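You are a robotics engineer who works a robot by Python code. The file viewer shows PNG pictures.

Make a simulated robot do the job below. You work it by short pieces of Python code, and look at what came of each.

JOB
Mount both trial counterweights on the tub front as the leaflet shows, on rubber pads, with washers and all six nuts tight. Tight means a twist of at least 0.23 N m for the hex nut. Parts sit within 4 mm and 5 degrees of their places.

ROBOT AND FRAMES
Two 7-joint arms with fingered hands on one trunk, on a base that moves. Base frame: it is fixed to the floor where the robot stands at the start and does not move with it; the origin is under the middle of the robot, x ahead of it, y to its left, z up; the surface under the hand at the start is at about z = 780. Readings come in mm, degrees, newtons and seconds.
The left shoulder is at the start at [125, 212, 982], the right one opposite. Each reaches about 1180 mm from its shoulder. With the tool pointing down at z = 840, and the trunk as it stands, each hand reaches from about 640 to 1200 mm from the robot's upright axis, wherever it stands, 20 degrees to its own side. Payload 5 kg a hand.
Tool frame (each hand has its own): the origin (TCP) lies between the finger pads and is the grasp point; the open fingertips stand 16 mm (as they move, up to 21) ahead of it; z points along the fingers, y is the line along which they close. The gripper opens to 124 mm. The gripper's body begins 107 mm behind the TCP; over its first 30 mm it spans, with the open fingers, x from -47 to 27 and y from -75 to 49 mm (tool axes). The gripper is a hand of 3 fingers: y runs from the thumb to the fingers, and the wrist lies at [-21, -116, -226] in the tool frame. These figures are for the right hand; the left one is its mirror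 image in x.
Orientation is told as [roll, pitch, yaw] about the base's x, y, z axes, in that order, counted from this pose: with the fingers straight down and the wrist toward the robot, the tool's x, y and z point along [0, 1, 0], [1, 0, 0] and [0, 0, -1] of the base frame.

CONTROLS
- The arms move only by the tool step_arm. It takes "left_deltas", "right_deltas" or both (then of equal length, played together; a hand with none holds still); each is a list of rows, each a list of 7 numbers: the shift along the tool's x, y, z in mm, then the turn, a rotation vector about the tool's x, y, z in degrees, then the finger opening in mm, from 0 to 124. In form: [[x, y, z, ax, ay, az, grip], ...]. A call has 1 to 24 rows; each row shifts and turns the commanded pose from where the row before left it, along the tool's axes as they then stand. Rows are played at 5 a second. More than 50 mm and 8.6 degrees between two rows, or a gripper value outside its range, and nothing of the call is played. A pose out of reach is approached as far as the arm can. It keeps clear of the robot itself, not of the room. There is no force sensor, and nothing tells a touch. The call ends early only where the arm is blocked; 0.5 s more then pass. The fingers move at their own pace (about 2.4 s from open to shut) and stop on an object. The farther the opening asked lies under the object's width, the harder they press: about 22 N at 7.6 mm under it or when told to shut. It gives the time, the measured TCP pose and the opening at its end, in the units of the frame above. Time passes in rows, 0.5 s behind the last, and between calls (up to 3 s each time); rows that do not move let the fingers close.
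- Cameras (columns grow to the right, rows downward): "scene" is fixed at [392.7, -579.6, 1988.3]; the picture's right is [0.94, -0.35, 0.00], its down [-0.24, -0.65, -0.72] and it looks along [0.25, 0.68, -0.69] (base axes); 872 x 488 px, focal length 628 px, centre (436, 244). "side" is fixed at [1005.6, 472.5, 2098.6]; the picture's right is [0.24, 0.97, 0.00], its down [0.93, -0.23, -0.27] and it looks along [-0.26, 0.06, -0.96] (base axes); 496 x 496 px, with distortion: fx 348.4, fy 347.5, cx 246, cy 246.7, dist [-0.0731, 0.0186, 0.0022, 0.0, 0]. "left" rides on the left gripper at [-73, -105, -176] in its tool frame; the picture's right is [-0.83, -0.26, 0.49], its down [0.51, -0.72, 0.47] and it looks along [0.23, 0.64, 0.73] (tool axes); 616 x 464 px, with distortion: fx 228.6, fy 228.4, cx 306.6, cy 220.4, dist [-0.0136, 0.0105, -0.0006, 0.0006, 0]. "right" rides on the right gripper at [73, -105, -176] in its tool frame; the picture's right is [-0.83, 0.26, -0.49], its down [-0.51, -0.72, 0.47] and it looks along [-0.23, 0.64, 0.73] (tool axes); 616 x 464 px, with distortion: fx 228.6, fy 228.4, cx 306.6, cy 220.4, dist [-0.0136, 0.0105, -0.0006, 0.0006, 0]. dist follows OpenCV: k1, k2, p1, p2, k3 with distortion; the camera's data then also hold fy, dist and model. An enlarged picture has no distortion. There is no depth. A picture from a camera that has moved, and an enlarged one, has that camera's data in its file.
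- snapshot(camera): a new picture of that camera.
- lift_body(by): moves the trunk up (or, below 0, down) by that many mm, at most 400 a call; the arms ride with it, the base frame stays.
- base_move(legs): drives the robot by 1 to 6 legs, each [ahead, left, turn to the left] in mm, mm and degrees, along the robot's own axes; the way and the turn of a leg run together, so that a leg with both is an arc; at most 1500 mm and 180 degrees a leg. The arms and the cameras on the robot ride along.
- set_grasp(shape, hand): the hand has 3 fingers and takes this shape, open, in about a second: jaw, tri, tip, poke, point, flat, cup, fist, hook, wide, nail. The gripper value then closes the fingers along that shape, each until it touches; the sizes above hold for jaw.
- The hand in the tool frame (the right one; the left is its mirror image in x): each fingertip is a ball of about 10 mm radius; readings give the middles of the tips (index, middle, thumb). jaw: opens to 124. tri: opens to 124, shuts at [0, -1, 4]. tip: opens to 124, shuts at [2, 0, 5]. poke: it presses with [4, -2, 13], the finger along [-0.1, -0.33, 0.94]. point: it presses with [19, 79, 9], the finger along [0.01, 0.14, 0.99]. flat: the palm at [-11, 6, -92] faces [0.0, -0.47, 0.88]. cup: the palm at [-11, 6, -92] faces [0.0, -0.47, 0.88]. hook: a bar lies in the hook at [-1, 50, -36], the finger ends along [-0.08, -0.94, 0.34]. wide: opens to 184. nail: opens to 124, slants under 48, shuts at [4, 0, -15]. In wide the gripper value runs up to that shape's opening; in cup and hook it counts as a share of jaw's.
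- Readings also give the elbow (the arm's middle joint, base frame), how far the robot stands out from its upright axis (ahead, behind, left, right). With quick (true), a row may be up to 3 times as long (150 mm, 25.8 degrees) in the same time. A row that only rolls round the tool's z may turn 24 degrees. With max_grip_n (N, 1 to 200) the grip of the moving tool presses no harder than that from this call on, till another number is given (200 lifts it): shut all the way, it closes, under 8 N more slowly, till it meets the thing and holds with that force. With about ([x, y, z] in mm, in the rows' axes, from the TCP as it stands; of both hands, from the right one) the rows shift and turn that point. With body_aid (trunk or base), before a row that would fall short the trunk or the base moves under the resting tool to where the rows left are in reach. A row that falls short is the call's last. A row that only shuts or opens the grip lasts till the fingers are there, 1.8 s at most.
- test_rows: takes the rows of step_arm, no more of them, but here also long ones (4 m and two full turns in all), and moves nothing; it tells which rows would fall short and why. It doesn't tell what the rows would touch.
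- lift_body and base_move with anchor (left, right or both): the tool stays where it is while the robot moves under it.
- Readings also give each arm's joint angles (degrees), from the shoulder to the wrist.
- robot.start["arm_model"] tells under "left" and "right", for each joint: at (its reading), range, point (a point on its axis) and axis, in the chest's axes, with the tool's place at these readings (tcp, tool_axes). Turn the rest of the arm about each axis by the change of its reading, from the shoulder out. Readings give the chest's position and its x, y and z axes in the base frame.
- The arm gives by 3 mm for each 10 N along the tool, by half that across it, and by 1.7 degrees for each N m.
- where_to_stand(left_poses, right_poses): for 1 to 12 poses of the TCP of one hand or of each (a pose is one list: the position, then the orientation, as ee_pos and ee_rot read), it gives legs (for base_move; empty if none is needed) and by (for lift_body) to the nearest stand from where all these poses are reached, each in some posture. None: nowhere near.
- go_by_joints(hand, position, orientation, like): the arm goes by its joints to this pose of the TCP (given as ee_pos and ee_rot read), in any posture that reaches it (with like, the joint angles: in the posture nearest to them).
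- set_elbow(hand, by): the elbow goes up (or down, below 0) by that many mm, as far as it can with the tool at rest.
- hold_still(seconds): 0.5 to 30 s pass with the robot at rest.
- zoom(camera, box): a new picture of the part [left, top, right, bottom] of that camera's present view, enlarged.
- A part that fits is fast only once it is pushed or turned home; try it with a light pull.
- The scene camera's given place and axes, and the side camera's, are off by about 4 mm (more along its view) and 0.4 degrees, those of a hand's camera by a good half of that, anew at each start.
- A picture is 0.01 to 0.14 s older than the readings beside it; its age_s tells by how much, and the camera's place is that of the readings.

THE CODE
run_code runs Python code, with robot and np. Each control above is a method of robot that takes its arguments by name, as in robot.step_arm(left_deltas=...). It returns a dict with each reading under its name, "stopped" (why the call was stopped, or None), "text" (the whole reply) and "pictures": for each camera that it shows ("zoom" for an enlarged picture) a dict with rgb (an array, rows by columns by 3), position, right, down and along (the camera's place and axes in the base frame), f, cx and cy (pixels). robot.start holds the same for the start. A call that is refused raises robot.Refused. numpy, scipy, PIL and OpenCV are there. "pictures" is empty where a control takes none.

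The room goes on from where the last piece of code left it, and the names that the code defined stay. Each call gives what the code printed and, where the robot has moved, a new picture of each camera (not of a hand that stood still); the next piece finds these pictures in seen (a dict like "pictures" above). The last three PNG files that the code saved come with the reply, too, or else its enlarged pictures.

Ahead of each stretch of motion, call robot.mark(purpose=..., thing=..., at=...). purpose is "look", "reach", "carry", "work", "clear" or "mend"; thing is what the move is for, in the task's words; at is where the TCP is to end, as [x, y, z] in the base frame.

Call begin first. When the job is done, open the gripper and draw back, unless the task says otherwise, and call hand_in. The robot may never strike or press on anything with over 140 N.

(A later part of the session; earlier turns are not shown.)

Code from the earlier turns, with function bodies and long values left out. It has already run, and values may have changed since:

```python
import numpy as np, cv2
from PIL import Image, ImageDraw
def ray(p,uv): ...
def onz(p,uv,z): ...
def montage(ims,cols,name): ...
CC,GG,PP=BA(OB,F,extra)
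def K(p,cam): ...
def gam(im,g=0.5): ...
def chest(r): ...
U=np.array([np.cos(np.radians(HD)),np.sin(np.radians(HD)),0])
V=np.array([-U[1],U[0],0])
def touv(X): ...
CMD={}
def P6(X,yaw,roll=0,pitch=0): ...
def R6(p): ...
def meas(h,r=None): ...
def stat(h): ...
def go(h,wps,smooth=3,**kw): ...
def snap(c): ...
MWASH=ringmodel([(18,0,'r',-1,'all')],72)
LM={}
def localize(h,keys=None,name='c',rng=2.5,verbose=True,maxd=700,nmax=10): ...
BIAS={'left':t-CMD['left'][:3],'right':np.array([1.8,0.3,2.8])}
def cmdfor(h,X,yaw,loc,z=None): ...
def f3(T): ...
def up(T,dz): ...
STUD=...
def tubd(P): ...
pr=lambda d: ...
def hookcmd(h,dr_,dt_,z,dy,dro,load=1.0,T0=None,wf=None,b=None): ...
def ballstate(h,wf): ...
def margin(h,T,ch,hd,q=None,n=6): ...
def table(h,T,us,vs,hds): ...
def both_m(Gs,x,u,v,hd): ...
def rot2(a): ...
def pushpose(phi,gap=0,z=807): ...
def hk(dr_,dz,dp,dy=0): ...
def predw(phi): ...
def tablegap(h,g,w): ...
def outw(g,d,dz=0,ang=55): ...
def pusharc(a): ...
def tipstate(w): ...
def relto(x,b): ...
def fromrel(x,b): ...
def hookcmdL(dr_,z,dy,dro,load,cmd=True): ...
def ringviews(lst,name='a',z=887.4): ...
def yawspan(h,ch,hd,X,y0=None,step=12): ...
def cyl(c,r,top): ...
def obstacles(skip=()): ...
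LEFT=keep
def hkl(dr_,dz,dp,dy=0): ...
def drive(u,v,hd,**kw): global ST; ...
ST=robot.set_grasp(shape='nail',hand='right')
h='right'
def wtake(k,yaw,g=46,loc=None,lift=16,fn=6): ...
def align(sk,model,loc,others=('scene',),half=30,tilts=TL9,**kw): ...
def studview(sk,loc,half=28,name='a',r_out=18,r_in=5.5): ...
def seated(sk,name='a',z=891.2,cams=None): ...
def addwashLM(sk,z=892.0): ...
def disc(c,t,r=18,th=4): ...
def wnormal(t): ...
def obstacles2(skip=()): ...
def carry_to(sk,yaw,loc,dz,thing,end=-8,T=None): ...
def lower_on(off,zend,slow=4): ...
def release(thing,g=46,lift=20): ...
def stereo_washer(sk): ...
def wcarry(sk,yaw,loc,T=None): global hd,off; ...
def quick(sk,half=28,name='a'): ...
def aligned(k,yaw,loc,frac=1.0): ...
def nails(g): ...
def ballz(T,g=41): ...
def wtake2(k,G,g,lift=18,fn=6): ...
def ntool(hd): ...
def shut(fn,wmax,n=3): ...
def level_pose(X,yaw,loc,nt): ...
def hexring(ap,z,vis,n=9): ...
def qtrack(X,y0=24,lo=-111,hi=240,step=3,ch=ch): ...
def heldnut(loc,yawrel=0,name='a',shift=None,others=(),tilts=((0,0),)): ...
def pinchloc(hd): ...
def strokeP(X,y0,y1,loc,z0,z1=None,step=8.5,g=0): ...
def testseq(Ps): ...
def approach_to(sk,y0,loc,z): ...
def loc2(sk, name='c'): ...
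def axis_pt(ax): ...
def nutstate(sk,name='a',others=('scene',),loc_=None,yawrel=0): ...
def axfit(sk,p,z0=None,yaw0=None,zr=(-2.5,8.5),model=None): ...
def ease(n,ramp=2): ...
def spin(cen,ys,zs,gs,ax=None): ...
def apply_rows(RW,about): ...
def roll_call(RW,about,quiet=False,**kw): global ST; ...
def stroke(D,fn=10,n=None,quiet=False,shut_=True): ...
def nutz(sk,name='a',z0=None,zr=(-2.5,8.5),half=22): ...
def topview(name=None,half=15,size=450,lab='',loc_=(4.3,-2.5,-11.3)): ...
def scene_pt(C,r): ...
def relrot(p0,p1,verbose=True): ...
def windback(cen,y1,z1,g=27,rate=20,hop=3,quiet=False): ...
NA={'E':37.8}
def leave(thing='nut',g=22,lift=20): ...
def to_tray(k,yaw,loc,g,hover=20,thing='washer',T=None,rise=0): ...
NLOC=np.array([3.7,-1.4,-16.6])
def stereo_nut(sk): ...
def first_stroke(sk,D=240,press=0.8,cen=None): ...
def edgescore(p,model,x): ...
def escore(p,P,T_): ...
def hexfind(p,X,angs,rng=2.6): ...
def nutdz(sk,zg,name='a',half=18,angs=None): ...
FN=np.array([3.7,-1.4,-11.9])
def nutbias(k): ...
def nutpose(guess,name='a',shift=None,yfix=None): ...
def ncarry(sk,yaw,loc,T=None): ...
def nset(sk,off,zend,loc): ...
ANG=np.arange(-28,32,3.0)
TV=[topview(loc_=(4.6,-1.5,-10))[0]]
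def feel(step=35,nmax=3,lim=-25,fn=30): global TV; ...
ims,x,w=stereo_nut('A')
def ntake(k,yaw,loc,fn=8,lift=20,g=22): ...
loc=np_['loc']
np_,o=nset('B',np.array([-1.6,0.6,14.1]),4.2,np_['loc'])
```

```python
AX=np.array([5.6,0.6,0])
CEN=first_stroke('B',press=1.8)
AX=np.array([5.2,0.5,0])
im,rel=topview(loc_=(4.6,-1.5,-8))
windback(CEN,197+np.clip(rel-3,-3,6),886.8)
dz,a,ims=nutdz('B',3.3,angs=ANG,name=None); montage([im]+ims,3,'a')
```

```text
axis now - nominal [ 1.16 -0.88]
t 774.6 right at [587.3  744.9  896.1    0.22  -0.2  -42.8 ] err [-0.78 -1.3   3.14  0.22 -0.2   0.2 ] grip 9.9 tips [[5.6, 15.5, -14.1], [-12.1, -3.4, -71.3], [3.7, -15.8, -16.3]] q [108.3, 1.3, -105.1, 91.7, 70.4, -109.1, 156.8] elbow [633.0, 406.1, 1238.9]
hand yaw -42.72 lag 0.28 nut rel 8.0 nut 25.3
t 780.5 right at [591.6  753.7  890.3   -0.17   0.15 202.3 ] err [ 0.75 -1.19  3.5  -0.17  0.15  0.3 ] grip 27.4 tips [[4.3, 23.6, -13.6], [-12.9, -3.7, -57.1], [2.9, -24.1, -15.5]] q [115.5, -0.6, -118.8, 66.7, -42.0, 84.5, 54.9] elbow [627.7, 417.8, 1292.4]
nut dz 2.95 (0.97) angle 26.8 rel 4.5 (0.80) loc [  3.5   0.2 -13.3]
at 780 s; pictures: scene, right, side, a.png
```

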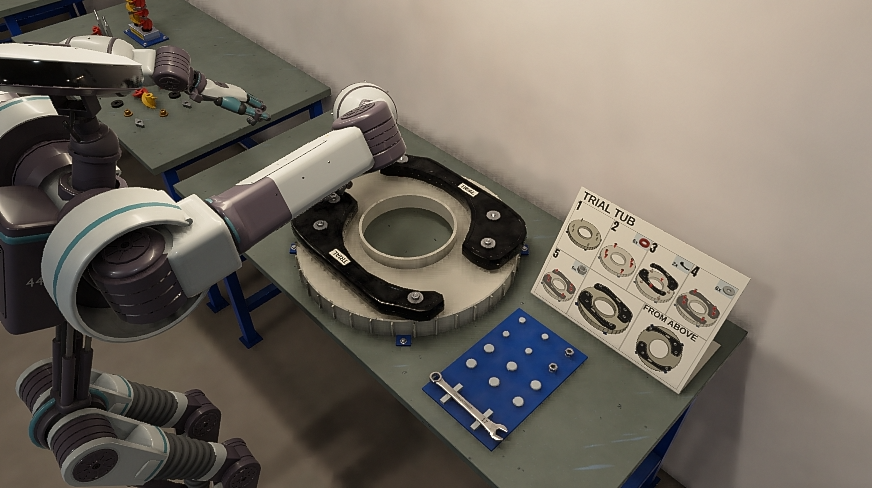

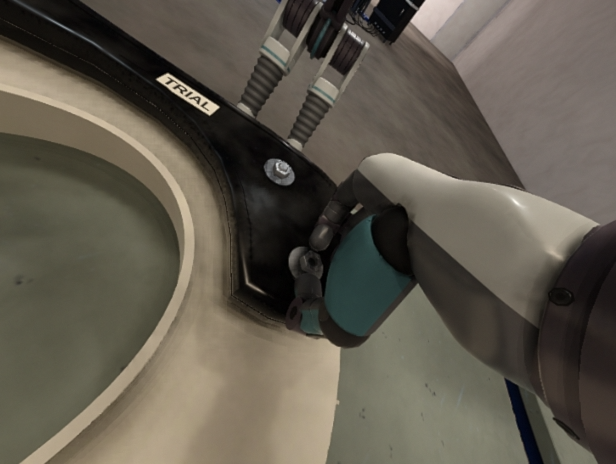

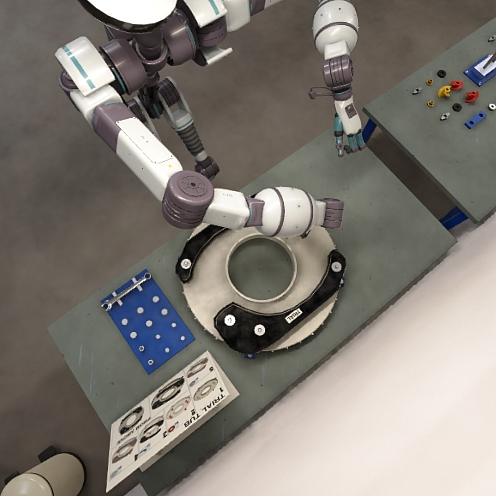

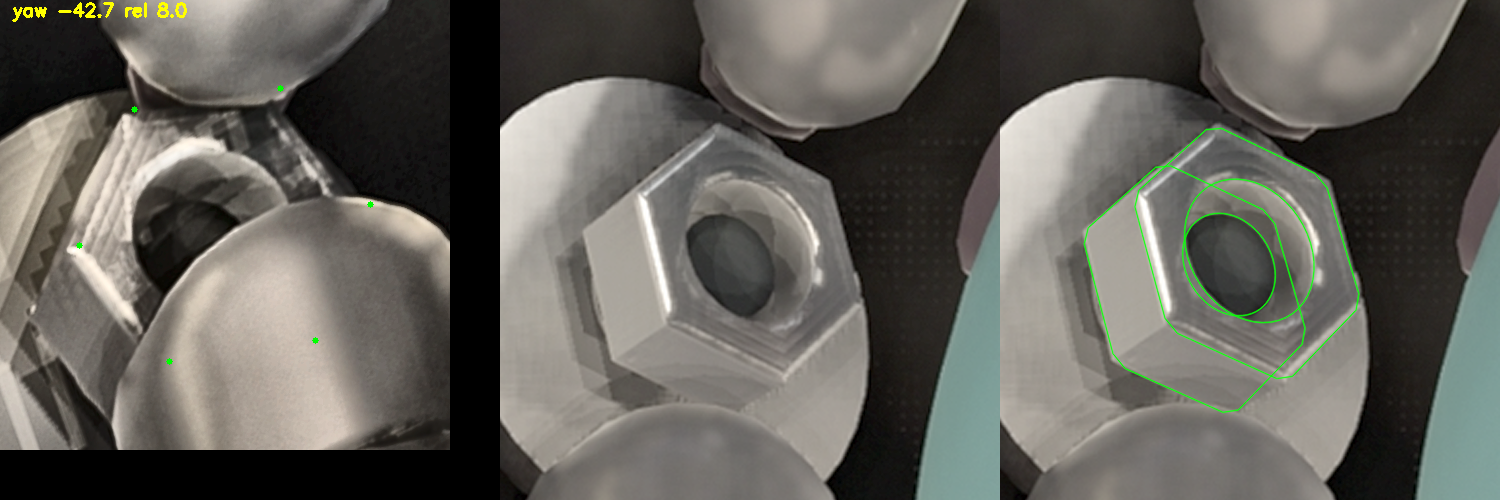

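```python
def cycle(sk,dz,a,yend,ytop,zrun,fn=10):
    rel=(a-CMD[h][5]+15)%60-15
    if rel>16:
        b_=60-rel+3; roll_call([[0,0,0,0,0,b_*f_,27] for f_ in(0.3,0.45,0.25)],AX,quiet=True)
    D=CMD[h][5]-yend; stroke(D,fn=fn,quiet=True); e=meas(h)-CMD[h][:6]
    im,rel=topview(loc_=(4.6,-1.5,-10))
    y1=yend+rel-3; y1+=60*np.floor((ytop-y1)/60); windback(CEN,y1,zrun,quiet=True)
    dz,a,im_=nutdz(sk,dz-D/240,name=None,angs=ANG); print('  stroke',round(D),'err',e[:3].round(1),'t',ST['t'])
    return dz,a,im_[1]
CEN=CEN+np.array([0.5,-0.5,0]); ims=[]
for i in range(4):
    dz,a,im=cycle('B',dz,a,-40,215,886.2); ims.append(im)
montage(ims,4,'a'); stat(h)
```

```text
hand yaw -39.82 lag 0.18 nut rel 6.0 nut 26.2
nut dz 1.89 (0.84) angle 27.8 rel 4.5 (0.78) loc [  4.3  -1.6 -15.2]
  stroke 242 err [ 0.1 -1.2  6. ] t 793.0
hand yaw -39.62 lag 0.38 nut rel 8.5 nut 28.9
nut dz 1.28 (0.60) angle 27.7 rel 2.0 (0.84) loc [  3.3  -0.5 -12.1]
  stroke 243 err [-1.3 -1.   1.7] t 805.0
hand yaw -39.99 lag 0.01 nut rel 8.5 nut 28.5
nut dz 0.30 (0.64) angle 26.3 rel 0.5 (0.76) loc [  4.7  -1.4 -12.9]
  stroke 246 err [-0.3 -0.6  1.5] t 816.4
hand yaw -39.56 lag 0.44 nut rel 7.0 nut 27.4
nut dz 0.40 (0.87) angle 27.4 rel 3.0 (0.66) loc [  3.8   0.1 -10.8]
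  stroke 246 err [-0.7 -0.9  5.3] t 828.5
t 828.5 right at [590.5  754.1  888.5    0.06   0.36 204.4 ] err [-0.68 -0.24  2.3   0.06  0.36  0.4 ] grip 28.0 tips [[4.3, 23.6, -15.0], [-12.1, -4.6, -57.1], [3.7, -23.1, -16.7]] q [103.0, 3.1, -97.2, 66.4, 117.2, -96.7, -118.3] elbow [634.4, 387.4, 1200.8]
at 828 s; pictures: scene, side, a.png
```

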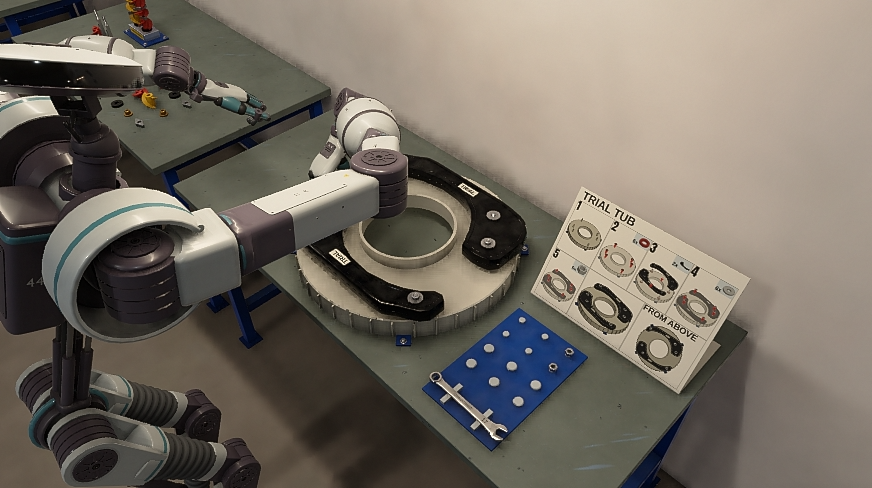

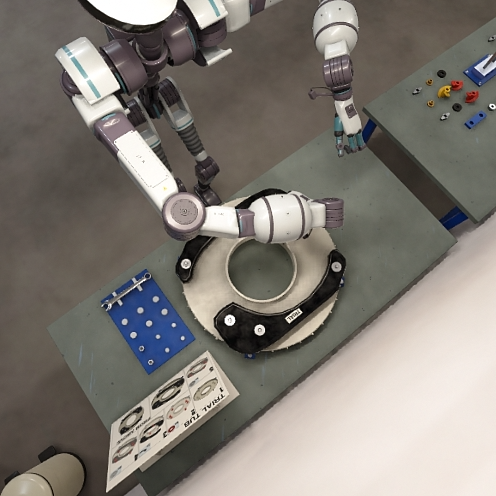

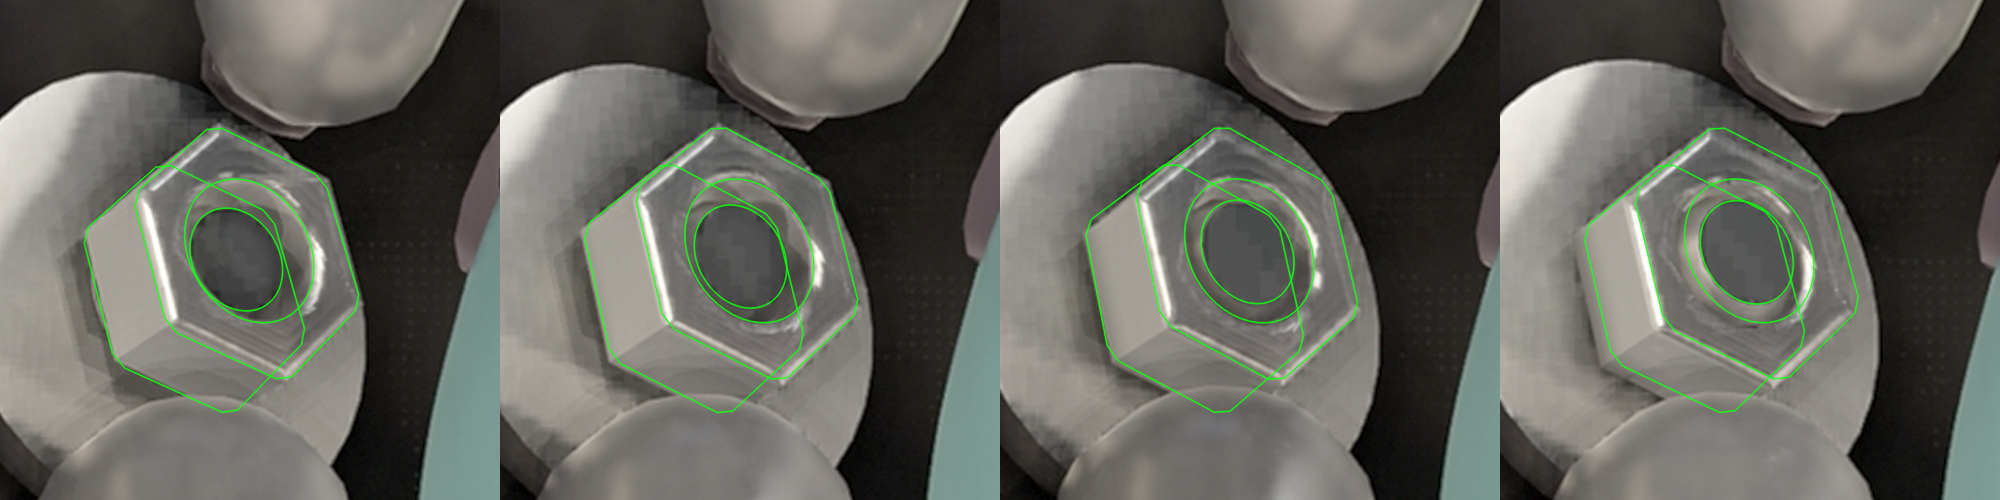

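```python
dz,a,im=cycle('B',-0.7,a,-36,215,886.2); montage([im],1,'a'); stat(h)
```

```text
hand yaw -35.47 lag 0.53 nut rel 8.0 nut 32.5
nut dz -1.70 (0.90) angle 32.5 rel 3.0 (0.81) loc [  3.2  -2.  -10.4]
  stroke 240 err [-0.9 -1.   3.6] t 840.4
t 840.4 right at [588.9  752.8  888.9   -0.02   0.45 209.5 ] err [-1.85 -1.37  2.7  -0.02  0.45  0.5 ] grip 28.6 tips [[4.6, 23.3, -14.9], [-13.2, -3.7, -56.6], [3.0, -23.4, -16.2]] q [105.7, 1.8, -101.8, 66.1, 119.9, -96.6, -123.6] elbow [632.8, 401.7, 1220.5]
at 840 s; pictures: scene, right, side, a.png
```

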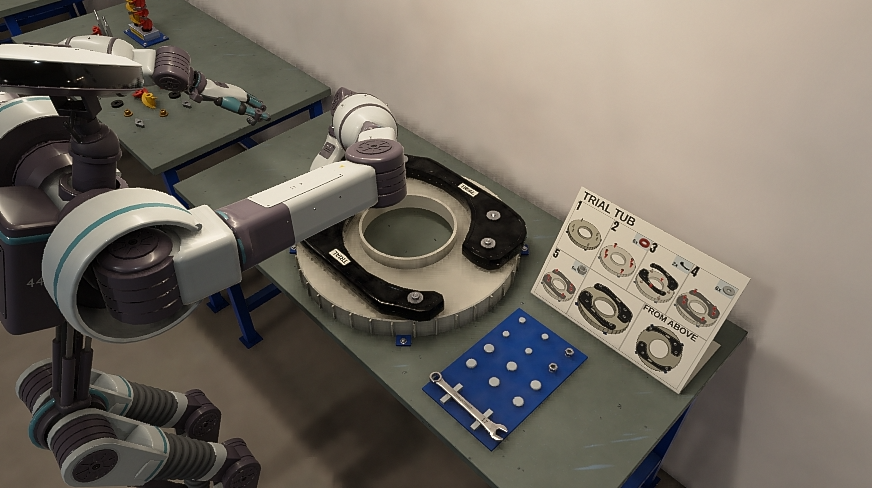

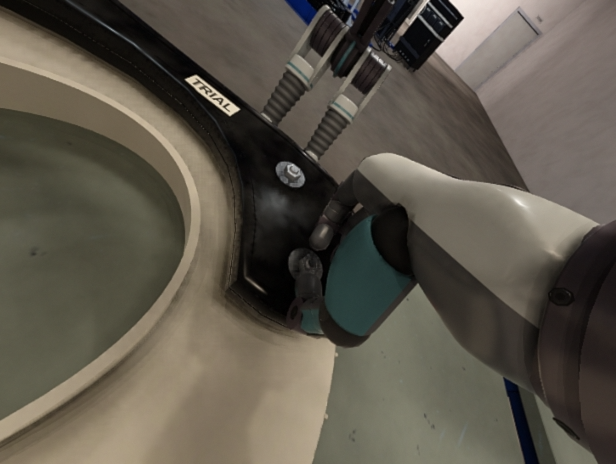

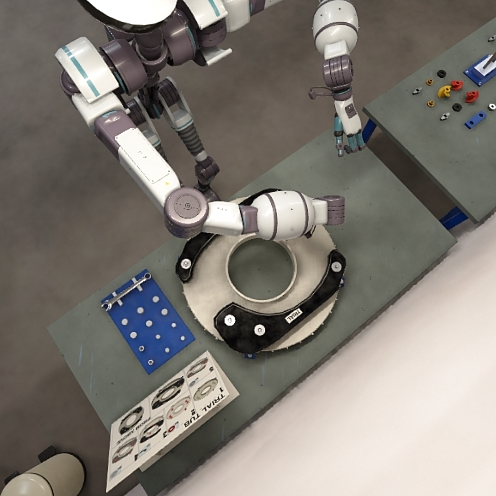

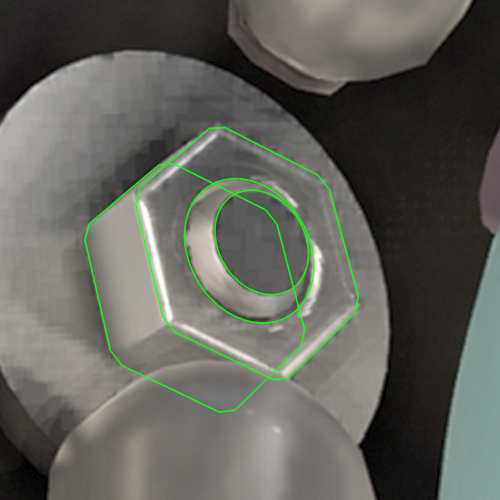

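```python
def final(first,nmax=4,lim=-40):
    global TV
    roll_call([[0,0,0,0,0,0,0],[0,0,0,0,0,0,0]],AX,max_grip_n=30,quiet=True)
    stroke(first,fn=30,n=int(np.ceil(first/9))+1,shut_=False); im,rel=topview(loc_=(4.6,-1.5,-10)); TV=[im]
    st=not -2<rel<13
    if not st: st=feel(nmax=nmax,lim=lim)
    montage(TV,len(TV),'a'); print('stalled',st); return st
final(90)
```

```text
t 845.0 right at [597.1  754.8  891.6   -0.17  -0.1  119.6 ] err [-0.53  3.33  5.4  -0.17 -0.1   0.6 ] grip 9.0 tips [[5.2, 14.9, -14.0], [-11.1, -3.0, -70.6], [-0.1, -15.8, -16.0]] q [112.0, 21.1, -109.4, 93.5, 110.8, -38.2, -37.7] elbow [679.9, 246.1, 1267.5]
hand yaw 119.55 lag 0.55 nut rel 9.0 nut 8.5
t 846.3 right at [600.2  749.3  890.8    0.1   -0.01  84.6 ] err [ 2.25  0.96  4.6   0.1  -0.01  0.6 ] grip 9.1 tips [[5.2, 14.9, -14.0], [-11.1, -3.0, -70.6], [0.4, -16.0, -16.3]] q [118.7, 21.4, -118.2, 104.7, 64.2, -30.5, 38.2] elbow [677.6, 240.9, 1313.1]
hand yaw 84.56 lag 0.56 nut rel -4.0 nut 20.6
stalled True
at 846 s; pictures: scene, right, side, a.png
```

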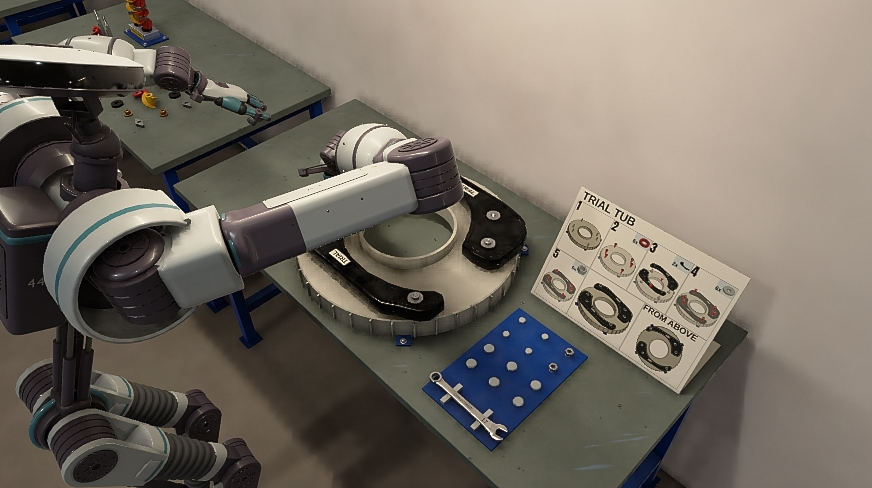

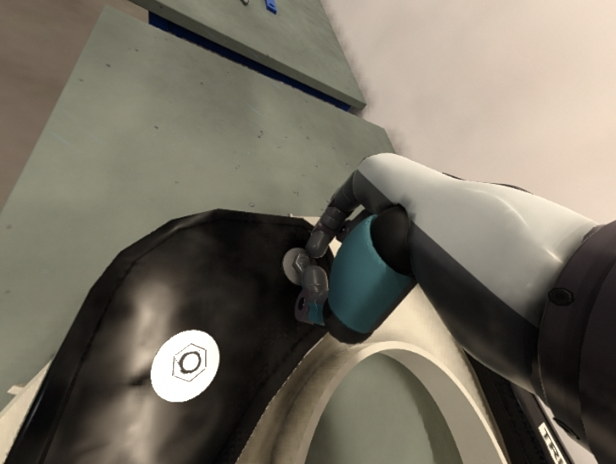

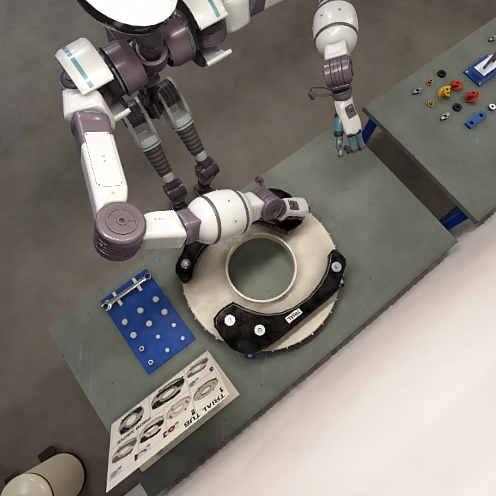

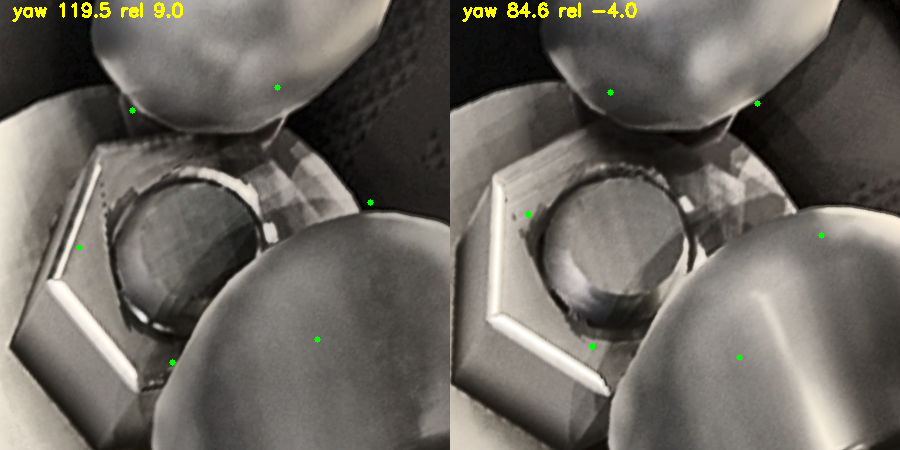

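```python
NA['B']=52
robot.mark(purpose='clear',thing='nut',at=f3(up(CMD[h][:6],18)))
roll_call([[0,0,0,0,0,0,27]],AX,quiet=True)
dz,a,ims=nutdz('B',-1.8,angs=ANG,name='a')
ch=chest(ST)
def chs(du,dv):
    return (ch[0]+du*np.r_[U[:2],0]+dv*np.r_[V[:2],0],ch[1])
for du,dv in((60,0),(100,0),(130,0),(100,60),(130,60),(100,120)):
    c_=chs(du,dv); print(du,dv,{k:yawspan(h,c_,23.3,np.r_[STUD[k],888]) for k in 'CDA'},{k:margin(h,P6(np.r_[PP[k][:2],785],54),c_,23.3)[0] for k in('n2','n5')})
bs={c:K(snap(c),c) for c in('scene','side')}
z1=robot.zoom(camera='scene',box=[0,290,300,488])['pictures']['zoom']; Image.fromarray(gam(z1['rgb'],0.7)).save('b.png')
z2=robot.zoom(camera='side',box=[120,90,260,230])['pictures']['zoom']; Image.fromarray(gam(z2['rgb'],0.7)).save('c.png')
```

```text
nut dz -1.75 (0.60) angle 53.7 rel 29.0 (0.83) loc [  4.4  -0.4 -10.2]
60 0 {'C': (-69, 146), 'D': (-105, 206), 'A': (-21, 230)} {'n2': 49, 'n5': 49}
100 0 {'C': (-93, 170), 'D': (-93, 218), 'A': (-21, 230)} {'n2': 49, 'n5': 49}
130 0 {'C': (-81, 230), 'D': (-93, 230), 'A': (-9, 230)} {'n2': 48, 'n5': 49}
100 60 {'C': (-93, 194), 'D': (-105, 218), 'A': (-21, 230)} {'n2': 37, 'n5': 39}
130 60 {'C': (-81, 230), 'D': (-93, 218), 'A': (38, 38)} {'n2': 35, 'n5': 38}
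100 120 {'C': (-93, 230), 'D': (-105, 206), 'A': None} {'n2': 28, 'n5': 31}
at 848 s; pictures: scene, right, side, a.png, b.png, c.png
```

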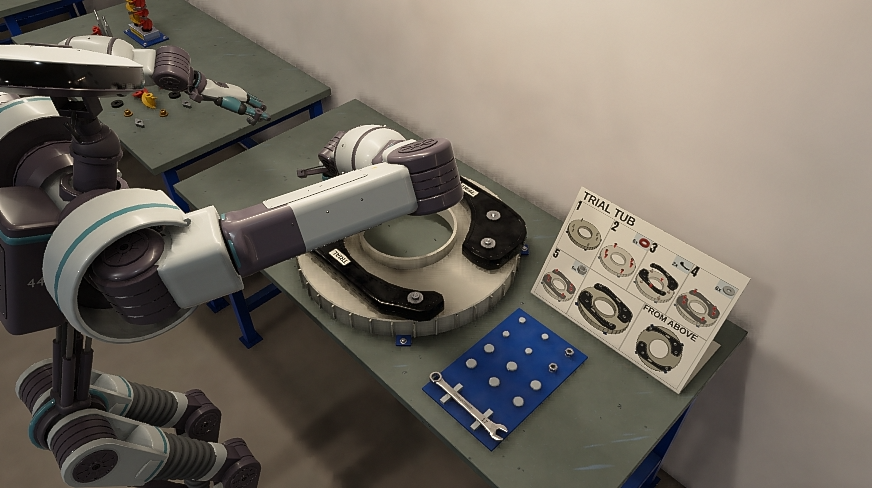

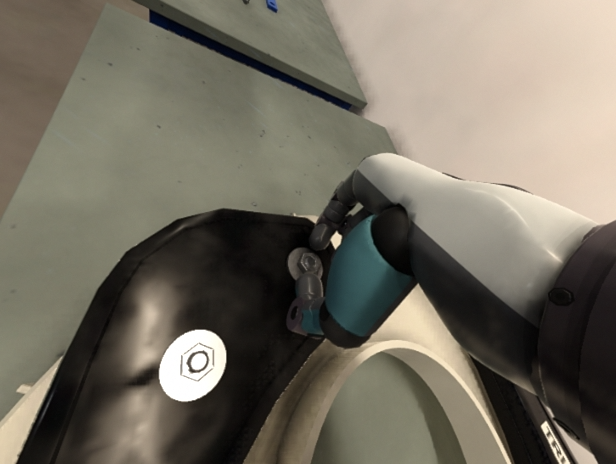

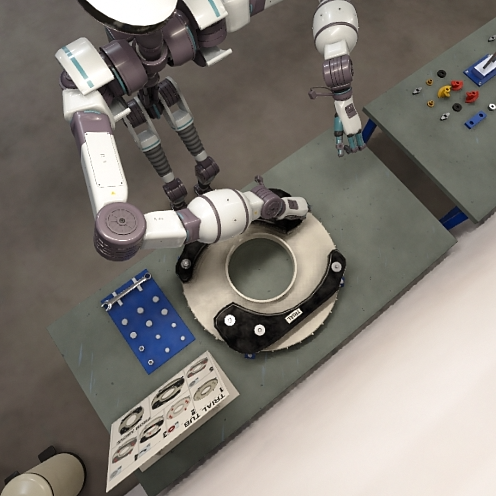

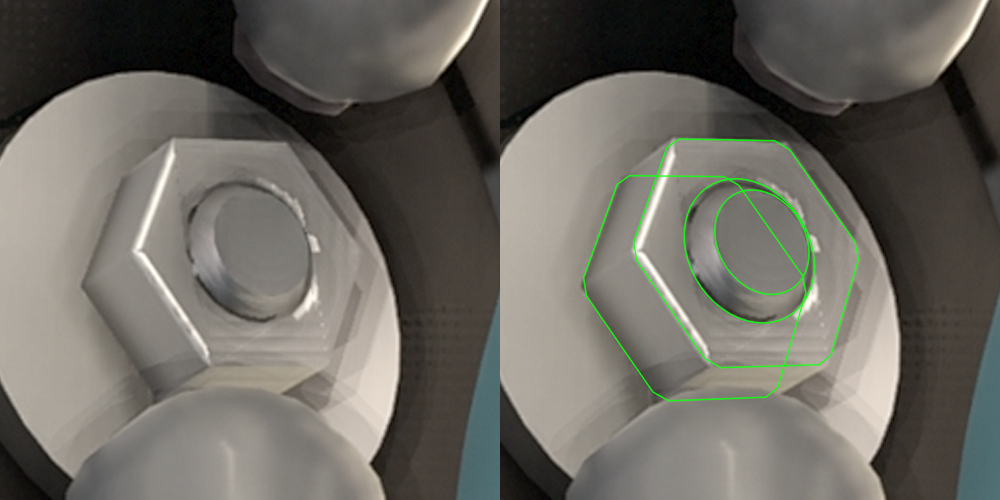

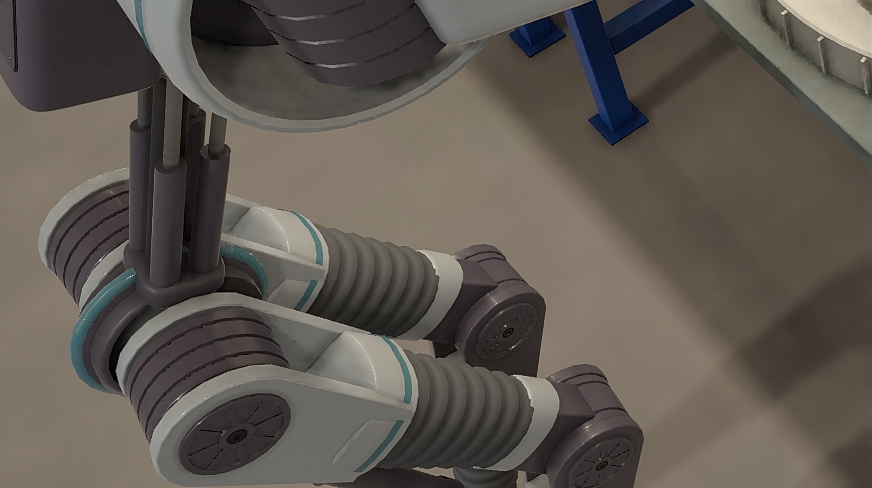

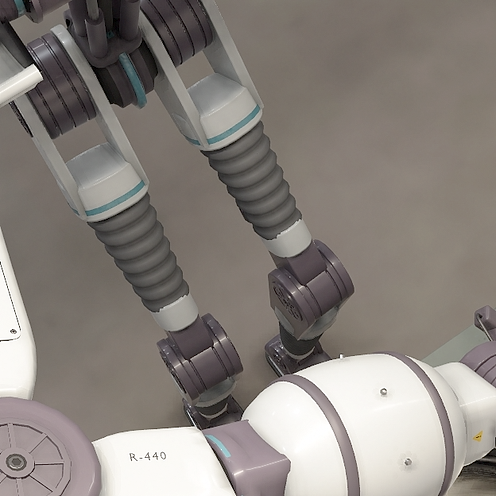

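```python
def tri2(pa,ua,pb,ub):
    A=[];b=[]
    for p_,u_ in((pa,ua),(pb,ub)):
        r=np.array(ray(p_,np.array(u_,float))).reshape(-1); r/=np.linalg.norm(r); M=np.eye(3)-np.outer(r,r); A.append(M); b.append(M@np.array(p_['position']))
    X=np.linalg.lstsq(np.vstack(A),np.concatenate(b),rcond=None)[0]; return X,np.linalg.norm(np.vstack(A)@X-np.concatenate(b))
Z1=K(z1,'scene'); Z2=K(z2,'side')
for ua,ub in(((602,466),(171,371)),((508,331),(287,302))):
    X,e=tri2(Z1,ua,Z2,ub); print(X,touv(X),e)
print(touv(np.array(onz(Z1,(615,120),0)).reshape(-1)))
```

```text
[193.37 263.33 486.95] [283.48 162.41] 2.3174810064520153
[121.95 452.78 484.76] [294.93 364.55] 0.41180474280583884
[665.05 918.45]
at 848 s; pictures: none, as the robot has not moved
```

```python
LM.pop('uB',None)
go(h,[(up(CMD[h][:6],16),27,12),(up(CMD[h][:6],42),22,25)],smooth=1,quiet=True)
BIAS[h]=np.array([0.0,-0.3,2.0])+R6(P6([0,0,0],53))@[1.1,1.0,0]
robot.mark(purpose='reach',thing='nut',at=f3(cmdfor(h,PP['n2'],52,NLOC)))
b0=touv(np.array(ST['robot x, y, heading'][:2])); drive(b0[0]+100,b0[1],23.3)
NLOC=np.array([3.7,-1.4,-17.6])
to_tray('n2',52,NLOC,22,hover=28,thing='nut')
BIAS[h]=nutbias('n2')
t,R,d=localize(h,keys=['n2','n5','uE','sD','uD','uF'],rng=3.5,maxd=450)
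bs={c:K(snap(c),c) for c in('scene','side')}
ims,x,w=stereo_nut('B'); montage(ims,2,'b')
```

```text
None [151.2, 410.1, 22.8]
sync left [ 486.74 1013.73 1011.99    0.03    0.16   22.8 ] was [ 485.82 1011.69 1011.79   -0.05    0.14   22.24] rms 0.38
sync right [687.61 786.59 931.3   -0.05   0.09  84.65] was [685.63 783.49 928.2    0.     0.    83.5 ] rms 0.3
t 855.7 right at [931.5  102.1  810.6    0.06   0.08  52.1 ] err [-0.55 -0.62  0.82  0.06  0.08  0.1 ] grip 21.0 tips [[4.9, 21.3, -14.0], [-12.6, -4.9, -57.4], [2.9, -21.9, -16.1]] q [109.0, 85.5, -117.4, 94.1, 114.7, -26.2, -41.0] elbow [540.9, -173.1, 1266.3]
seen [-1.1  -0.95  0.  ] -3.9767390792965323 0.65 bias [0.22 1.27 0.68]
localize right shift [0.51 0.81 0.92] +- [0.55 0.27 0.58] {'n5': 0.3} tool [931.69 103.85 811.38] -cmd [-0.36  1.13  1.61]
B nut-stud [-0.18 -0.13 -1.36] angle 52.8 0.63 washer [ 0.02 -0.91 -9.47] [0.2 0.3] 0.91
at 856 s; pictures: scene, right, left, side, a.png, c.png, b.png
```

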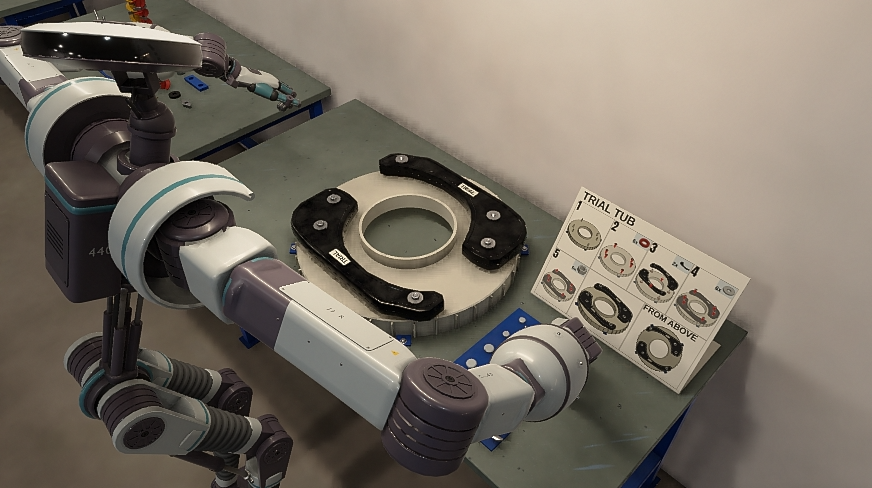

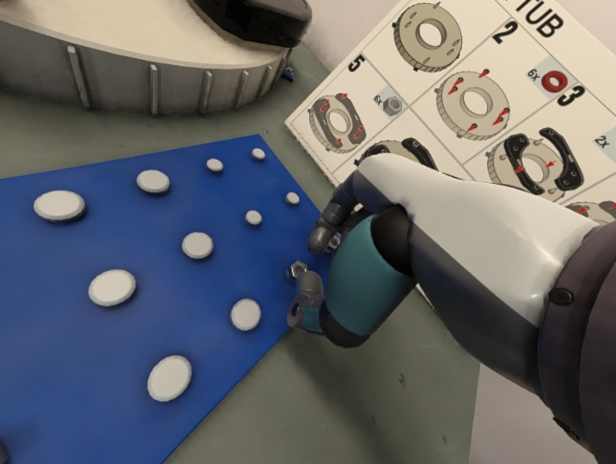

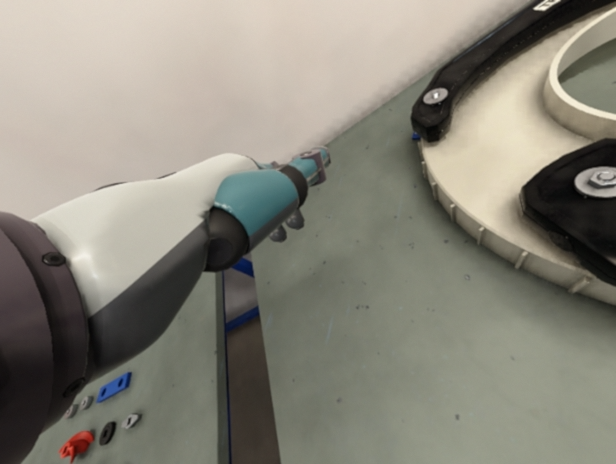

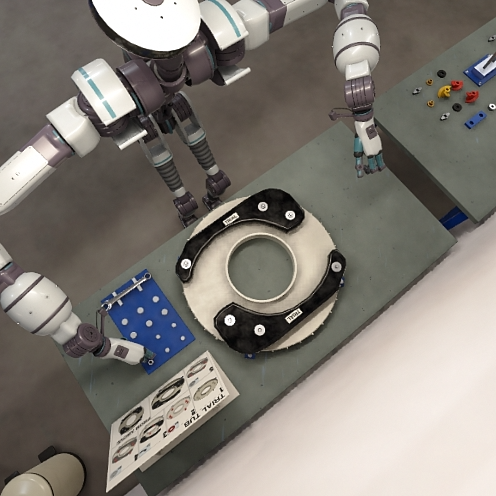

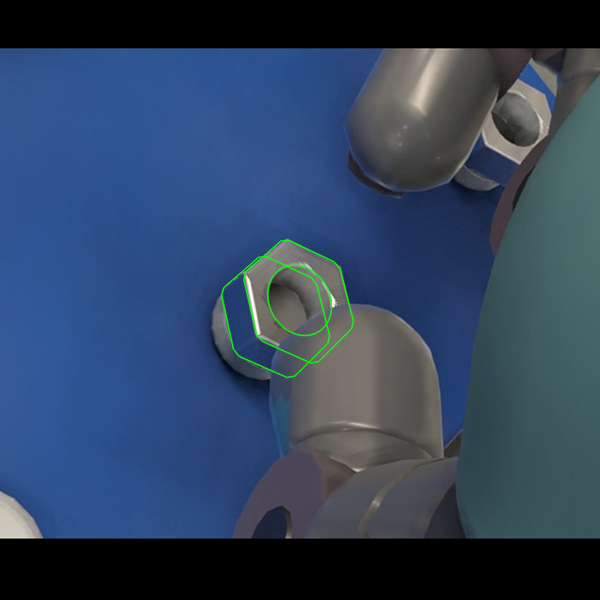

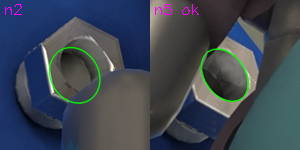

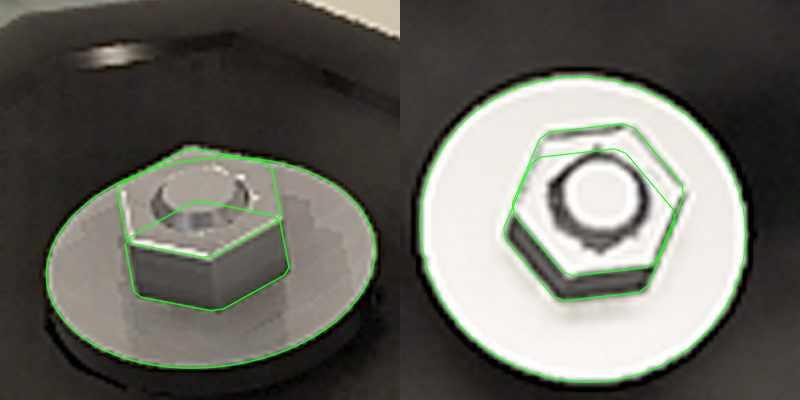

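```python
import inspect
try: LM['uB']=(w[:3].copy(),MWASH,24); print('uB',w[:3])
except Exception as e: print(e)
print(list(LM), NLOC, CMD[h], BIAS[h])
BIAS[h]=np.array([0.0,1.2,1.2])
robot.mark(purpose='reach',thing='nut',at=f3(cmdfor(h,PP['n2'],52,NLOC)))
ntake('n2',52,NLOC)
np_=nutpose([4,-1.3,-18],yfix=-1.3)
for y0,y1 in((165,-75),(170,-70)):
    print(y0,y1,testseq([approach_to('sD'[1:] and 'D',y0,np_['loc'],890)[:],strokeP(PP['sD'],y0,y1,np_['loc'],890,step=15)[1:]])[:300])
```

```text
uB [592.45 748.58 891.17]
['sA', 'sB', 'sC', 'sD', 'sE', 'sF', 'n2', 'n5', 'uC', 'uD', 'uE', 'uF', 'uA', 'uB'] [  3.7  -1.4 -17.6] [932.05 102.72 809.78   0.     0.    52.    22.  ] [0.22 1.27 0.68]
t 857.1 right at [933.  101.3 784.5   0.    0.   52.1] err [ 1.23 -1.38  1.92  0.    0.    0.1 ] grip 21.0 tips [[4.9, 21.3, -14.0], [-12.6, -4.9, -57.4], [2.9, -21.9, -16.1]] q [109.1, 83.4, -121.5, 92.1, 119.7, -22.8, -45.6] elbow [551.1, -162.7, 1262.8]
width 11.6 [[4.8, 14.7, -13.8], [-11.8, -3.7, -64.8], [2.8, -17.5, -16.7]]
t 859.4 right at [932.2  102.7  804.     0.08  -0.06  52.  ] err [ 0.43  0.02  1.42  0.08 -0.06  0.  ] grip 10.4 tips [[5.9, 14.7, -14.0], [-12.4, -3.4, -69.7], [2.8, -17.5, -16.7]] q [110.7, 84.9, -120.4, 93.6, 116.1, -25.0, -42.2] elbow [543.8, -169.8, 1269.2]
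nut in tool [  3.71  -1.3  -17.29] tilt about tool x,y [7.8 1.1] rel 3.2 score 0.75
165 -75 every row is in reach
right fingertips at the last pose, as now bent (base frame): [[976.0, 518.0, 905.0], [954.0, 530.0, 961.0], [965.0, 547.0, 908.0]]
170 -70 every row is in reach
right fingertips at the last pose, as now bent (base frame): [[977.0, 518.0, 905.0], [954.0, 528.0, 961.0], [964.0, 546.0, 908.0]]
at 859 s; pictures: scene, right, side, a.png
```

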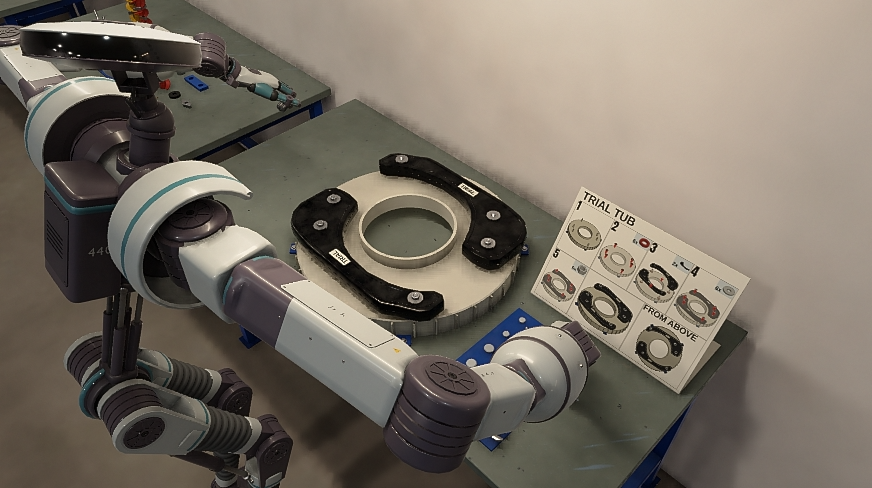

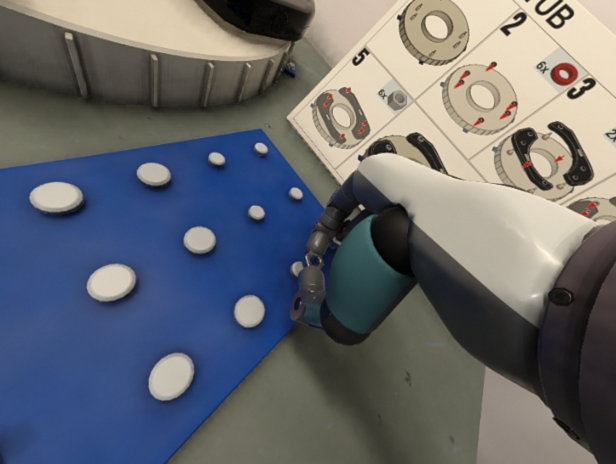

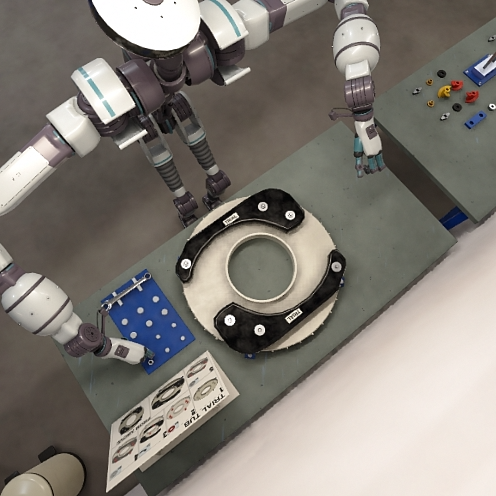

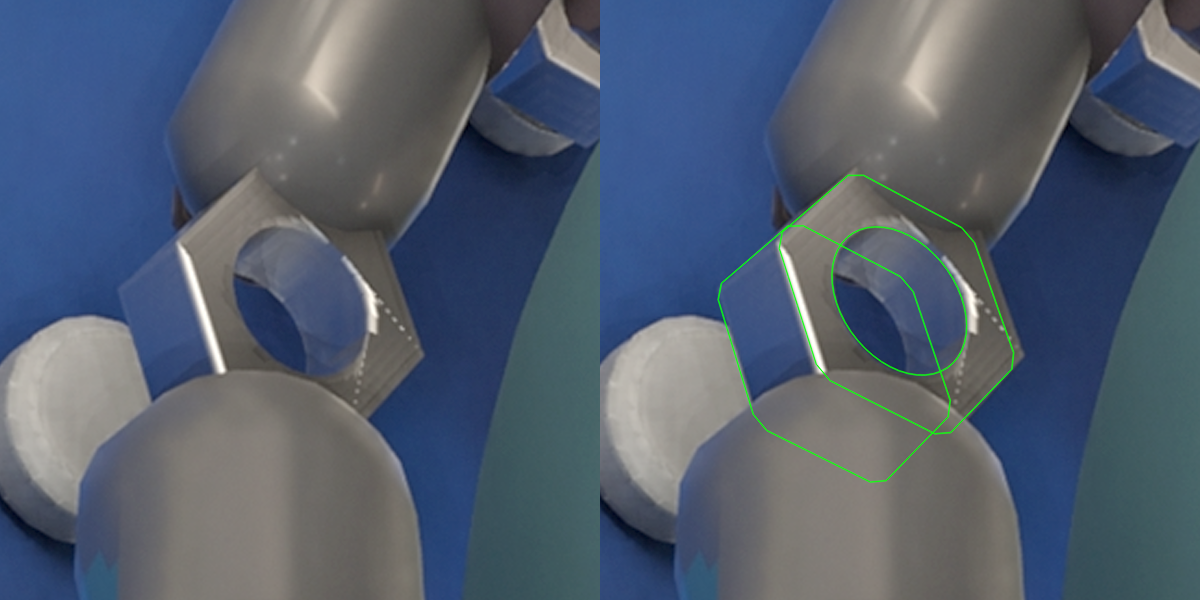

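```python
sk='D'; loc=np_['loc'].copy()
np_,off,n,d=ncarry(sk,165,loc)
```

```text
t 865.3 right at [970.6  536.1  894.9    0.03   0.1  165.1 ] err [-0.49 -1.05 -0.05  0.03  0.1   0.1 ] grip 9.7 tips [[5.9, 14.7, -14.0], [-12.2, -3.2, -71.3], [4.1, -18.3, -16.3]] q [107.9, 25.8, -106.3, 49.9, 130.7, -92.9, -122.8] elbow [768.8, 247.0, 1236.7]
localize right shift [-0.49 -0.94  0.76] +- [0.34 0.12 0.35] {'sE': 0.3, 'uE': 0.4, 'uF': 1.6} tool [969.8  535.68 895.2 ] -cmd [-1.29 -1.46  0.25]
washer resid [ 0.02 -0.33 -0.  ] 0.44 shift [-0.51 -0.61  0.76]
nut in tool [  3.79  -1.4  -16.12] tilt about tool x,y [ 3.1 -0.9] rel 4.4 score 0.72
top off [ 0.44 -0.12 10.68] bottom off [ 0.88 -0.11  2.69] normal [-0.06 -0.    1.  ]
at 865 s; pictures: scene, right, side, c.png, a.png
```

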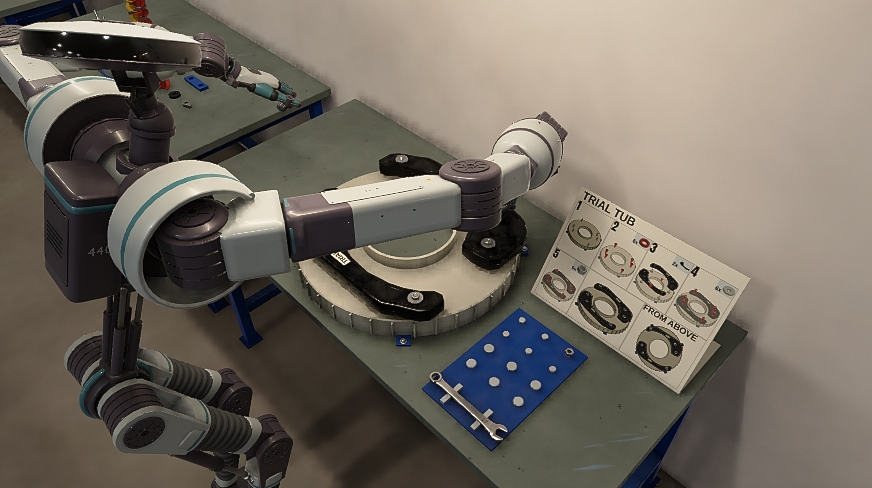

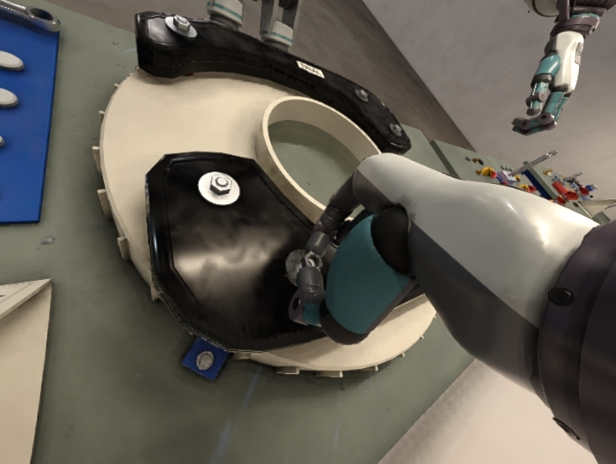

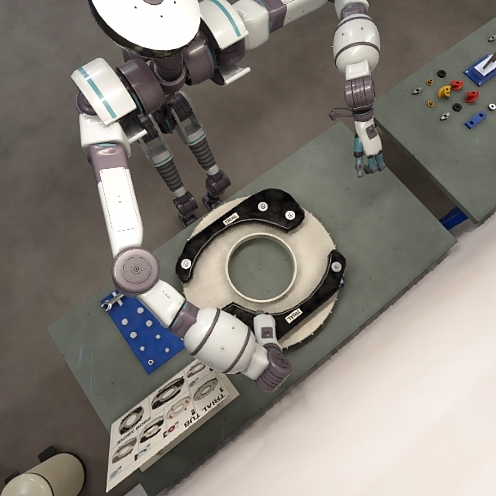

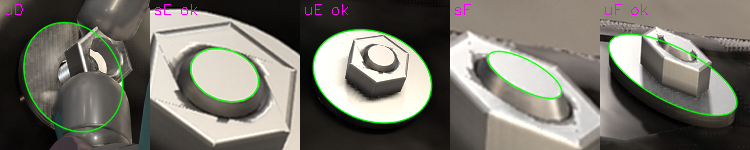

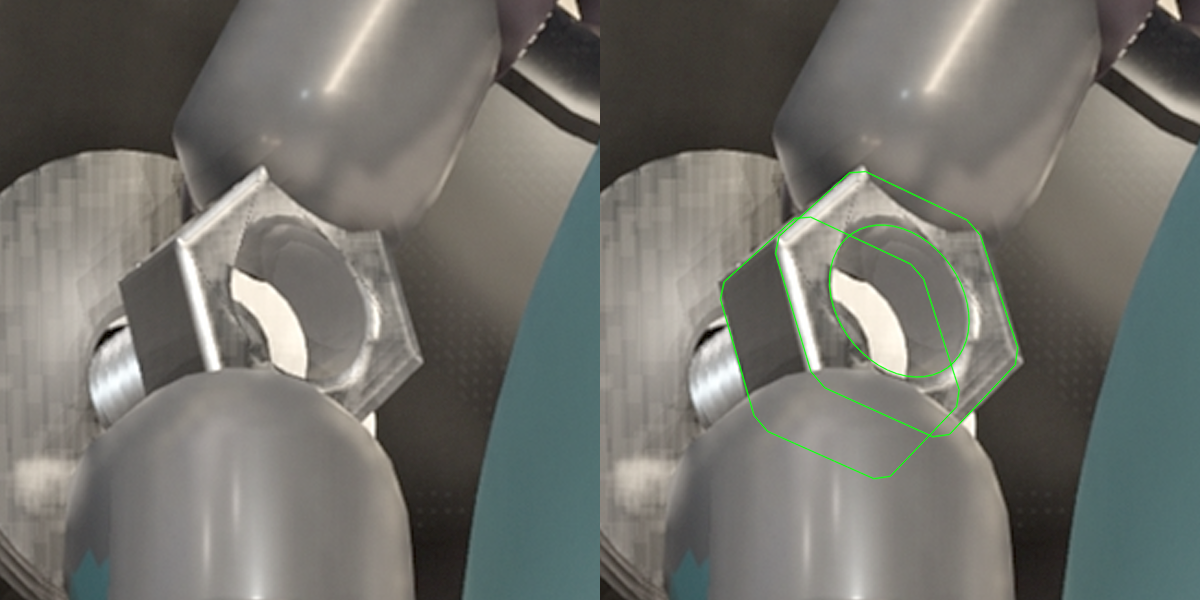

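```python
np_,o=nset(sk,np.array([0.6,-0.1,11.0]),5.5,np_['loc'])
print(CMD[h])
```

```text
t 866.5 right at [970.6  536.9  891.1    0.03   0.1  165.  ] err [ 0.11 -0.35  1.65  0.03  0.1   0.  ] grip 9.7 tips [[5.9, 14.7, -14.0], [-12.2, -3.2, -71.3], [4.1, -18.3, -16.3]] q [107.5, 25.8, -106.1, 49.7, 130.5, -92.7, -123.0] elbow [768.4, 245.2, 1238.2]
localize right shift [-0.75 -1.33  0.56] +- [0.54 0.18 0.62] {'sE': 0.3} tool [968.17 535.25 889.53] -cmd [-2.33 -1.99  0.08]
washer resid [-0.63 -0.64 -0.  ] 0.4 shift [-0.12 -0.69  0.56]
nut in tool [  4.27  -1.4  -16.52] tilt about tool x,y [ 1.3 -2.9] rel 4.4 score 0.69
top off [-0.68 -0.73  5.41] bottom off [-0.41 -0.38 -2.58] normal [-0.03 -0.04  1.  ] bias [-1.7  -1.35  0.08]
[970.49 537.25 889.45   0.     0.   165.     0.  ]
at 867 s; pictures: scene, right, side, a.png
```

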